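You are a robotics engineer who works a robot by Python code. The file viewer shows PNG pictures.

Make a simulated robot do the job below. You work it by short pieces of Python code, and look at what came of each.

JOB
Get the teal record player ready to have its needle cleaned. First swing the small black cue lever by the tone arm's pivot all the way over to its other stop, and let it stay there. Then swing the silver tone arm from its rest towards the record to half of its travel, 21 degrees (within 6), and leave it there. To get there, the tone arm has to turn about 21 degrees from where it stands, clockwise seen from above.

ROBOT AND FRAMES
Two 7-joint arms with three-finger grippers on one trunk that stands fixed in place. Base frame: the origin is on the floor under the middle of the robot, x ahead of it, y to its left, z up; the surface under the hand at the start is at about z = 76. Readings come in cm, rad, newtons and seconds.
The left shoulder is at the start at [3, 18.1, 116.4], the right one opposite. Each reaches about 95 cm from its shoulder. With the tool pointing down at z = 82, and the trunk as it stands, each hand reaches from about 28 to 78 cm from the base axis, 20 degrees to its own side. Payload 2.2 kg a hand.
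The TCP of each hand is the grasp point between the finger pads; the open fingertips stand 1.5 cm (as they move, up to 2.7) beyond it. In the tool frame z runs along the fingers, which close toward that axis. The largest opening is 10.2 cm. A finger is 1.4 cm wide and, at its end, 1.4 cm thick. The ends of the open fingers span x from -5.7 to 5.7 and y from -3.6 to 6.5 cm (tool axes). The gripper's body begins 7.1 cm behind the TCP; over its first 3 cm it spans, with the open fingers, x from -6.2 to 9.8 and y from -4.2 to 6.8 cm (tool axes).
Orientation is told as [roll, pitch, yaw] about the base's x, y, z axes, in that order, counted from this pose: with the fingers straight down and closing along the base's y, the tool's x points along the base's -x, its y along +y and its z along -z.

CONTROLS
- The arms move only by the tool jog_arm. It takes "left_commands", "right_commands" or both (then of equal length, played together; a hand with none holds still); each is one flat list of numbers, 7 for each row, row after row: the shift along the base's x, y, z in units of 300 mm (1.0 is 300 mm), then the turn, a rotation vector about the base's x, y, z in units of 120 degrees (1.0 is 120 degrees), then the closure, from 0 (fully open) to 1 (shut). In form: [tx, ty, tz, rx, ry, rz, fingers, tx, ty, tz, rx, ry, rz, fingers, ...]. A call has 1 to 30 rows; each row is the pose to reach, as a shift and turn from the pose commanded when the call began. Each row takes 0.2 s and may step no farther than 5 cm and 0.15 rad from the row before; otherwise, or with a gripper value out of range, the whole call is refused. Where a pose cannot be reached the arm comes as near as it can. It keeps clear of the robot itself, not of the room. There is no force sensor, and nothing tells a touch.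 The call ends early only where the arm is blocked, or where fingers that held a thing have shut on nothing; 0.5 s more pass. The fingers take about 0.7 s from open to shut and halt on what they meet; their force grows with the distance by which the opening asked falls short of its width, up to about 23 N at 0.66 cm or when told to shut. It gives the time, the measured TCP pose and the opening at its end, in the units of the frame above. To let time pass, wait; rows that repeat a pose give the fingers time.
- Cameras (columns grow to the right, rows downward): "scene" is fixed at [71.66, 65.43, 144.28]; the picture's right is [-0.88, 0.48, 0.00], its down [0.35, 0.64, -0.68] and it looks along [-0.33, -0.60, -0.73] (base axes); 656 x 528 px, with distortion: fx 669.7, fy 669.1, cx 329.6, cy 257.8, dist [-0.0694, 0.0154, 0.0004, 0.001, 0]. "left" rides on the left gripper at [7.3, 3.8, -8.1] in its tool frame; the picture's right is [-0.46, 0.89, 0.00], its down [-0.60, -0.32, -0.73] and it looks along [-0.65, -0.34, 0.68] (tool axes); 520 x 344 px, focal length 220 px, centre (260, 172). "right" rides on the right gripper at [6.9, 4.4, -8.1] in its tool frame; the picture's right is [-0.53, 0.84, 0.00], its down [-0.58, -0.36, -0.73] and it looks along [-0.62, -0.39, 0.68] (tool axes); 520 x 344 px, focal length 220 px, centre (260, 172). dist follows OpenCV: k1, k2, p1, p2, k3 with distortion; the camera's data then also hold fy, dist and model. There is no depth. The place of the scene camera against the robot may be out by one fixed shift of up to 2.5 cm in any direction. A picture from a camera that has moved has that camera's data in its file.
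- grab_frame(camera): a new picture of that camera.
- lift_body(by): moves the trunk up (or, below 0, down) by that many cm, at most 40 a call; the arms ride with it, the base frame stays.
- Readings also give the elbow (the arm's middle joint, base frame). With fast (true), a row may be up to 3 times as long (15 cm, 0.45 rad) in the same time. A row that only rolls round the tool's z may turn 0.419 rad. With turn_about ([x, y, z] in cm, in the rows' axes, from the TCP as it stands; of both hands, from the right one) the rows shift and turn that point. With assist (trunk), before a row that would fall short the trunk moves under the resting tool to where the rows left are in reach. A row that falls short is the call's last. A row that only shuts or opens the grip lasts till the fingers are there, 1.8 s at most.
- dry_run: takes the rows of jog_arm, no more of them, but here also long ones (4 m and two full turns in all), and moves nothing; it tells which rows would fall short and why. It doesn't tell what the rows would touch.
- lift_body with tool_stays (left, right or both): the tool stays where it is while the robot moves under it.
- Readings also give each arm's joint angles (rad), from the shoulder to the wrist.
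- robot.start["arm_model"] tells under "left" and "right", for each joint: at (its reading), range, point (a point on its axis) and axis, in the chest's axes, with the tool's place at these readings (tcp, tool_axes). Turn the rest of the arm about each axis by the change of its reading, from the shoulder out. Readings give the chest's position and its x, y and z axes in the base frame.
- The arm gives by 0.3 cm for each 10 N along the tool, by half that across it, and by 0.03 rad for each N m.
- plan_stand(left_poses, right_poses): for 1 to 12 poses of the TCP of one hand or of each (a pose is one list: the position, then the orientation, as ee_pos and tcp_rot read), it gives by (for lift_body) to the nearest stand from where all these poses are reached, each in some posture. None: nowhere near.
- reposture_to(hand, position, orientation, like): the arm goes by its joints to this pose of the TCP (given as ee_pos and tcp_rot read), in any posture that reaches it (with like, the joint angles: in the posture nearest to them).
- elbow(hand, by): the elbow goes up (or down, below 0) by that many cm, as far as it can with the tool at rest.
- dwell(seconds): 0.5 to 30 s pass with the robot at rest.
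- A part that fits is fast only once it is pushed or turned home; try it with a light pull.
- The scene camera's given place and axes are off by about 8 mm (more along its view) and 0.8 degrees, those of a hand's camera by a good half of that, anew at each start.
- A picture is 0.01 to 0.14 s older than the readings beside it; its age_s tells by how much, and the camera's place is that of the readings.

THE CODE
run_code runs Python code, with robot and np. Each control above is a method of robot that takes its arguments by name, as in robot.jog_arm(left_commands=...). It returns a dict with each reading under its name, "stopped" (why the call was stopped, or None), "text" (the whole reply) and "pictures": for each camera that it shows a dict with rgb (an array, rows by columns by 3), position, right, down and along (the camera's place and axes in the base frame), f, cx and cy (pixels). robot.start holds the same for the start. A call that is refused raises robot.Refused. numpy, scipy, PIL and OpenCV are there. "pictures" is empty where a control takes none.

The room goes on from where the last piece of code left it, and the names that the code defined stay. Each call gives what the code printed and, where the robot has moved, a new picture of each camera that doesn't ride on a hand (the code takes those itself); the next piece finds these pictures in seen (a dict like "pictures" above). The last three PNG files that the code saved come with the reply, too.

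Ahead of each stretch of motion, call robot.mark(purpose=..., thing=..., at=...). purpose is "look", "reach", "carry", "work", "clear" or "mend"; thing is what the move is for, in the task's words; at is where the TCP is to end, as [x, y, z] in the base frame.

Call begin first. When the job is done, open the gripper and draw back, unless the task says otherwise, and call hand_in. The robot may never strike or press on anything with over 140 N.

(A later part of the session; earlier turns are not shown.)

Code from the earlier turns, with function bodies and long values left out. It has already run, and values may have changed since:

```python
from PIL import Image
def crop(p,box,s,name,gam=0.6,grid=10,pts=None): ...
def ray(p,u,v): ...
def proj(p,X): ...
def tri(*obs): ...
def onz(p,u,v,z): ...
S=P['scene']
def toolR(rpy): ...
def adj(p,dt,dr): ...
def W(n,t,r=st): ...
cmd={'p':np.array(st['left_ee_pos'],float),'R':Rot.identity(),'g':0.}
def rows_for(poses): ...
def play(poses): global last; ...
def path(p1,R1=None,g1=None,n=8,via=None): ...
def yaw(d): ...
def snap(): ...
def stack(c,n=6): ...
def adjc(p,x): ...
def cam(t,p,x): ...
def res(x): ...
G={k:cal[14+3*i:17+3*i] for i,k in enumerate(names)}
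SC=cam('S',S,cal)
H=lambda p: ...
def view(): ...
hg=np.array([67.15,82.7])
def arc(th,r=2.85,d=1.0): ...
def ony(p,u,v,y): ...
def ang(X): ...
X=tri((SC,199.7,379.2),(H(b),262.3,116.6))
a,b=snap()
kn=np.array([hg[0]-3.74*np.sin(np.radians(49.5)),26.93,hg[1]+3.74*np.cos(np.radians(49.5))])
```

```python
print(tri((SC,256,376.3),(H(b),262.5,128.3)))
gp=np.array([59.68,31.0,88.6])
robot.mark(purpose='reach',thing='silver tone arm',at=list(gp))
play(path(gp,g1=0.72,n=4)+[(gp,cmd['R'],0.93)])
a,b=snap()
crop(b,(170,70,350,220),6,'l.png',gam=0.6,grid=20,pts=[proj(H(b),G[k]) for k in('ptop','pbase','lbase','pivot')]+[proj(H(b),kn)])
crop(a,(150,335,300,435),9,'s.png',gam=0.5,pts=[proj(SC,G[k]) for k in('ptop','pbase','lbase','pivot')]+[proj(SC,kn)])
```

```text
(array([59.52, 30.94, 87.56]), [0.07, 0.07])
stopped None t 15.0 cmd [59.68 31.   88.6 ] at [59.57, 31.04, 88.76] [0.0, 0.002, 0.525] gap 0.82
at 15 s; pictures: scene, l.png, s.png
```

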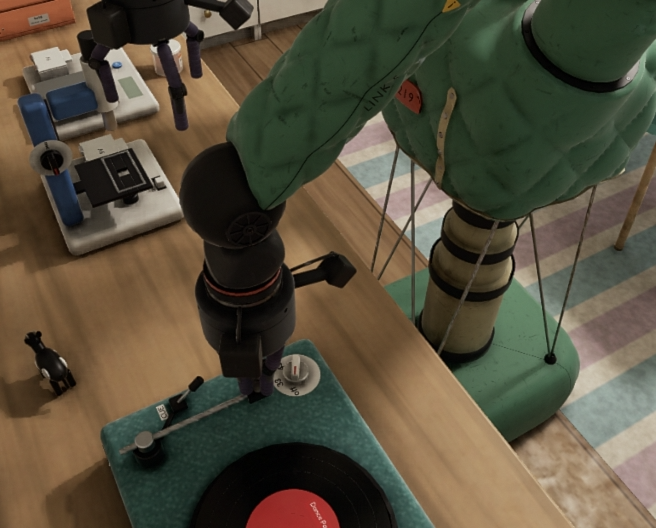

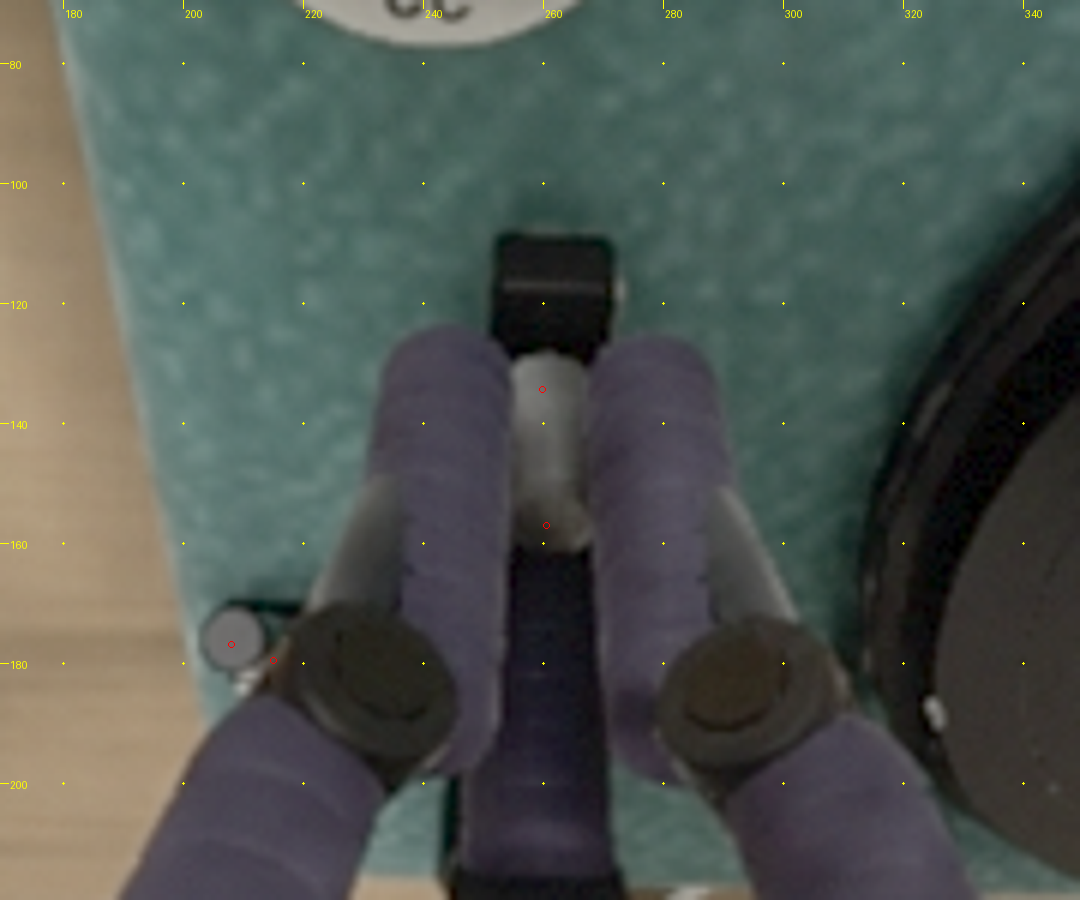

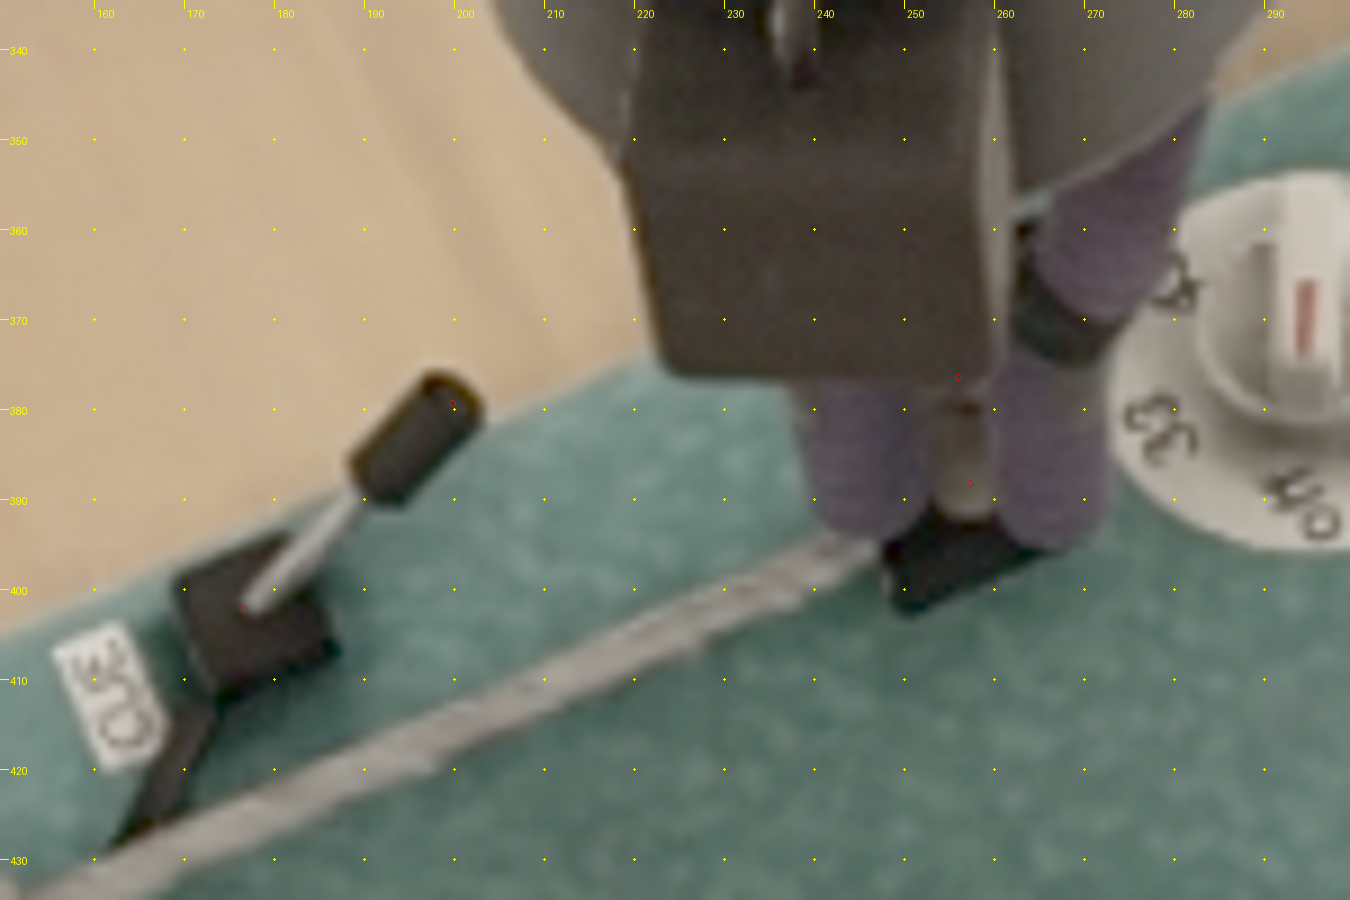

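```python
pv=gp+np.array([12.0,0,0])
poses=[]
for i in range(1,10):
    t=i/9;th=-21*t*t*(3-2*t)
    poses.append((pv+yaw(th).apply(gp-pv),yaw(30+th),0.93))
robot.mark(purpose='work',thing='silver tone arm',at=[float(x) for x in poses[-1][0]])
play(poses)
a,b=snap()
def sw(X,th): return G['pivot']+yaw(-th).apply(np.array(X)-G['pivot'])
line=[[71.56-r,30.91,85.2] for r in (-2.5,3,6,9)]
Image.fromarray(b['rgb']).resize((1300,860),Image.LANCZOS).save('l.png')
crop(a,(100,335,330,480),6,'s.png',gam=0.6,grid=20,pts=[proj(SC,sw(X,th)) for X in line for th in (0,21)]+[proj(SC,kn)])
```

```text
stopped None t 17.3 cmd [60.48 35.3  88.6 ] at [60.23, 35.23, 88.67] [0.0, -0.001, 0.155] gap 0.75
at 17 s; pictures: scene, l.png, s.png
```

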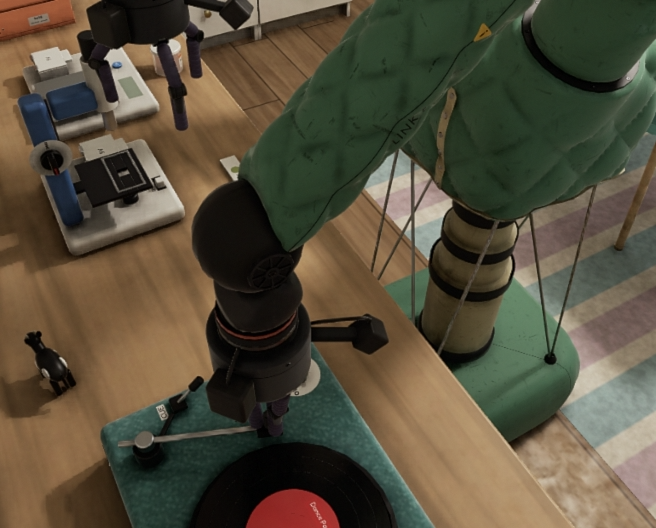

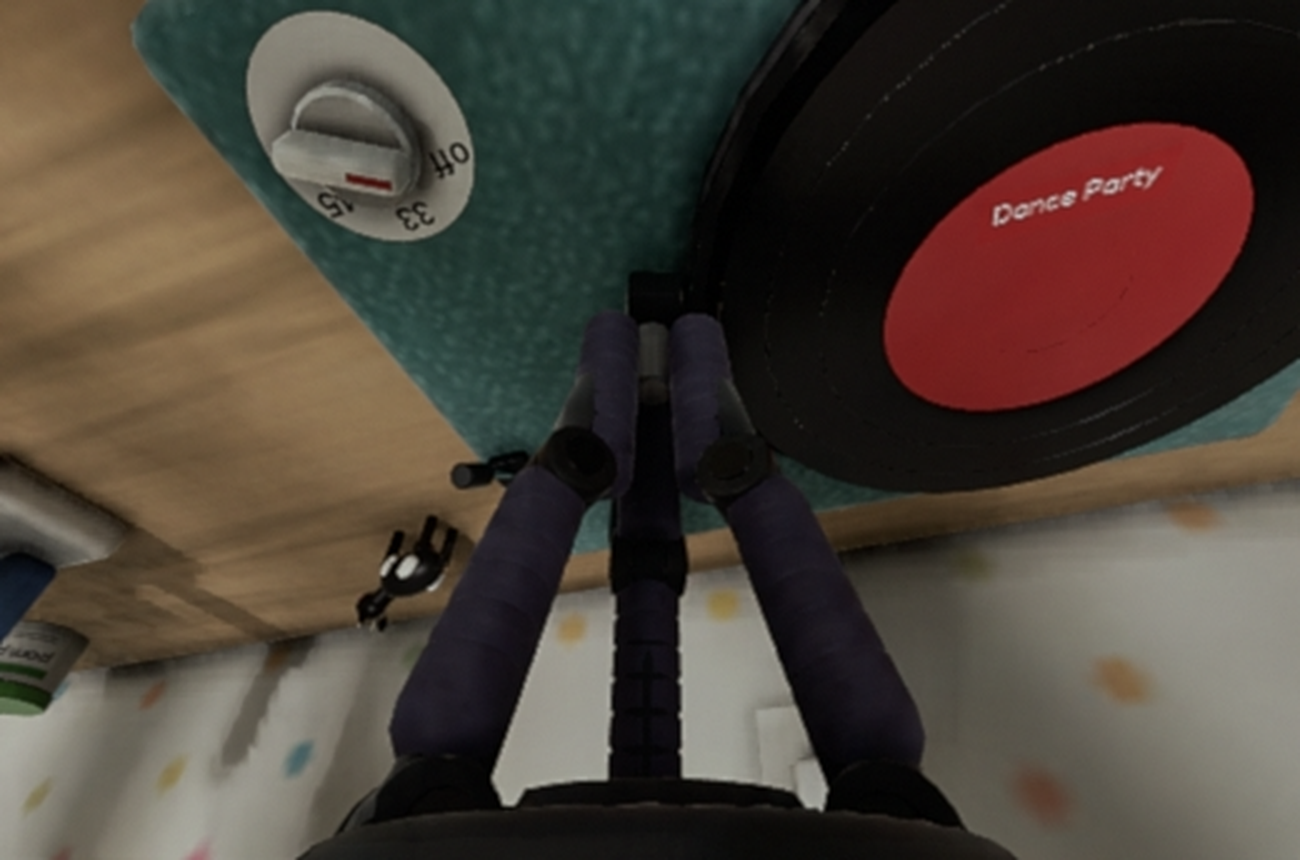

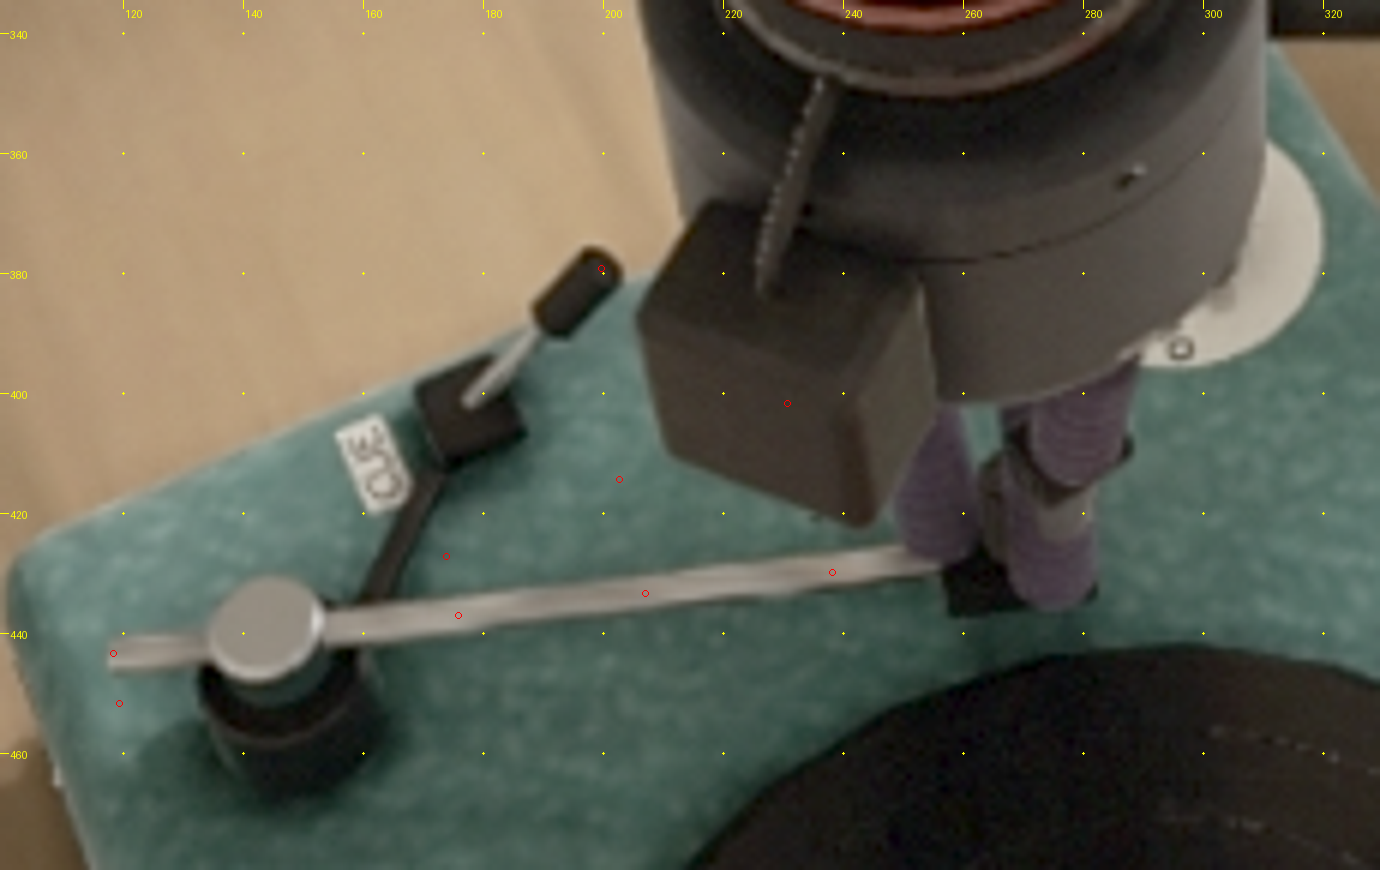

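```python
p0=cmd['p'].copy();end=np.array([52,39,101.])
robot.mark(purpose='clear',thing='silver tone arm',at=[52,39,101])
poses=[(p0,cmd['R'],0.68)]
n=8
for i in range(1,n+1):
    t=i/n;s_=t*t*(3-2*t)
    p=(1-s_)**3*p0+3*s_*(1-s_)**2*(p0+[0,0,7])+3*s_*s_*(1-s_)*(p0+[-1,.5,11])+s_**3*end
    poses.append((p,cmd['R'],0.68*max(0,1-1.3*s_)))
play(poses)
a,b=snap()
def armang(p,th0):
    g=p['rgb'].astype(float);w=g[...,0]-0.75*g[...,1];pts=[]
    for r in np.linspace(4,10,25):
        u,v=proj(SC,sw([71.56-r,30.91,85.2],th0));u=int(round(u));vs=np.arange(int(v)-6,int(v)+8)
        c=np.clip(w[vs,u]-0.5*(w[vs,u].max()+w[vs,u].min()),0,None)
        pts.append(onz(SC,u,(c*vs).sum()/c.sum(),85.2))
    pts=np.array(pts);return -np.degrees(np.arctan(np.polyfit(pts[:,0],pts[:,1],1)[0]))
print('arm before/after',armang(S,0),armang(a,21))
Image.fromarray(b['rgb']).resize((1300,860),Image.LANCZOS).save('l.png')
crop(a,(100,335,330,480),6,'s.png',gam=0.6,grid=20,pts=[proj(SC,sw(X,21)) for X in line+[G['ptop']]]+[proj(SC,X) for X in(kn,G['red'],G['label'],G['pivot'])])
```

```text
stopped None t 20.3 cmd [ 52.  39. 101.] at [51.9, 38.82, 101.16] [-0.005, -0.001, 0.157] gap 9.99
arm before/after 0.028642820314826355 20.691057200369485
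at 20 s; pictures: scene, l.png, s.png
```

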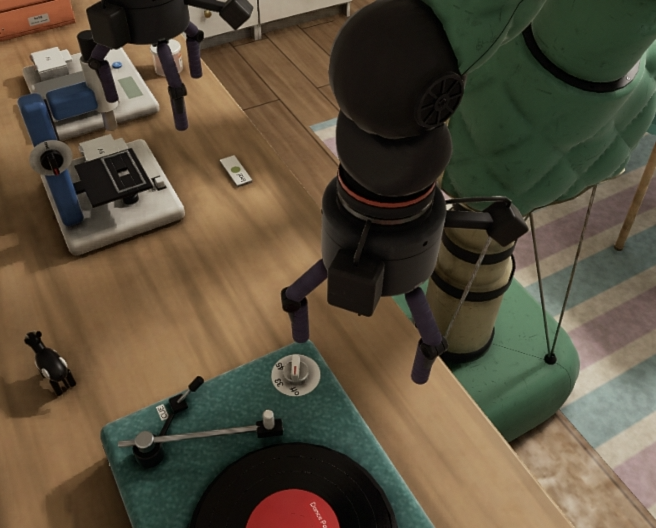

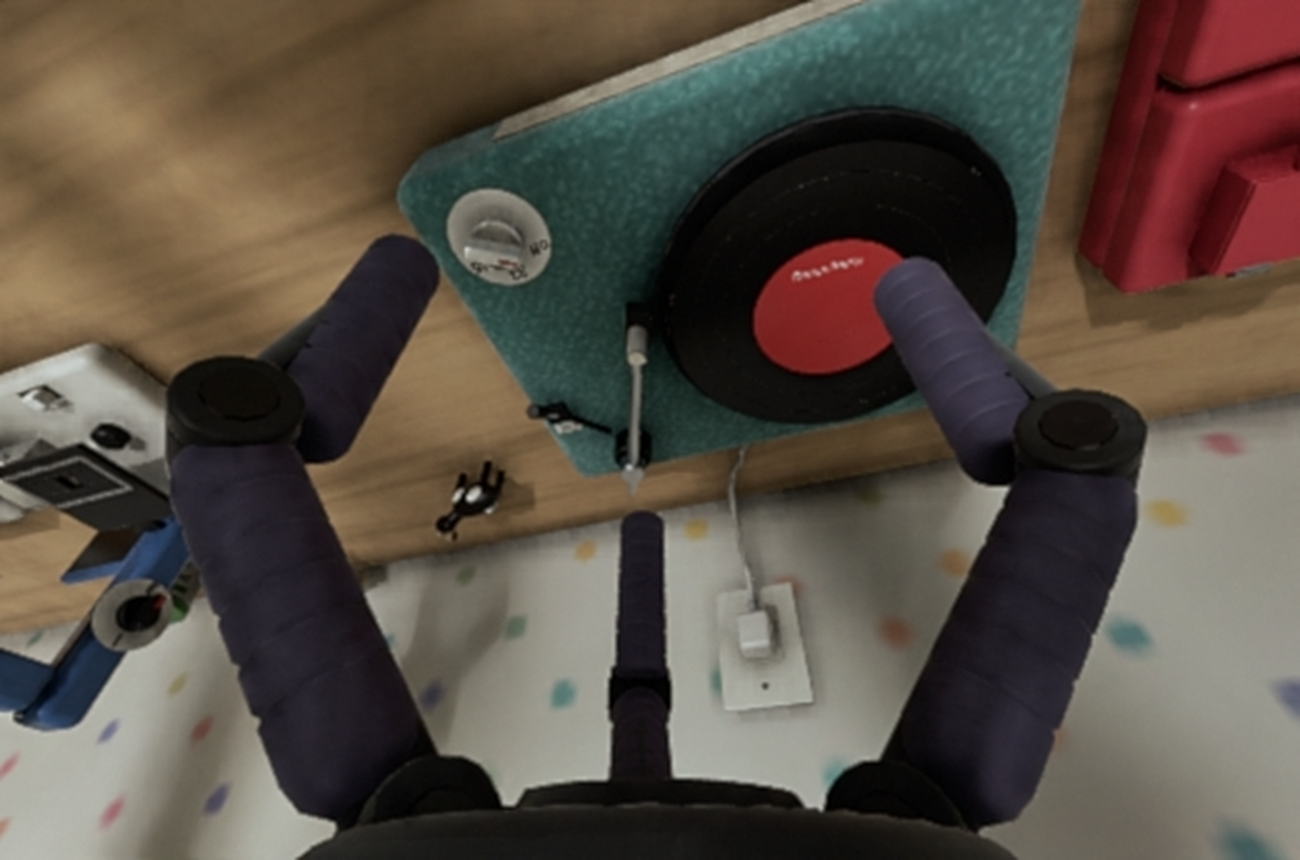

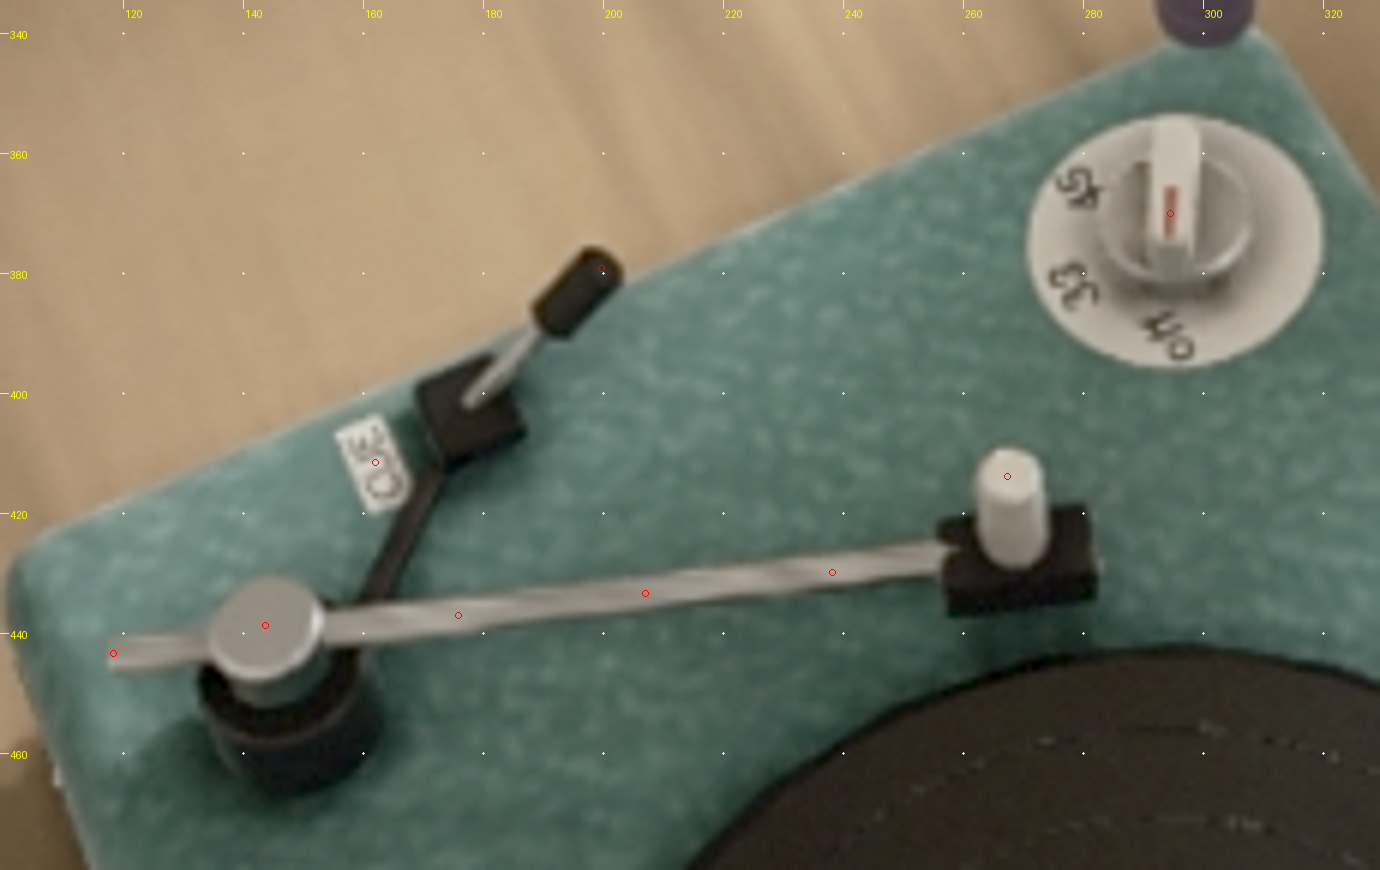

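Request:
hand_in()

```text
Handed in.
```

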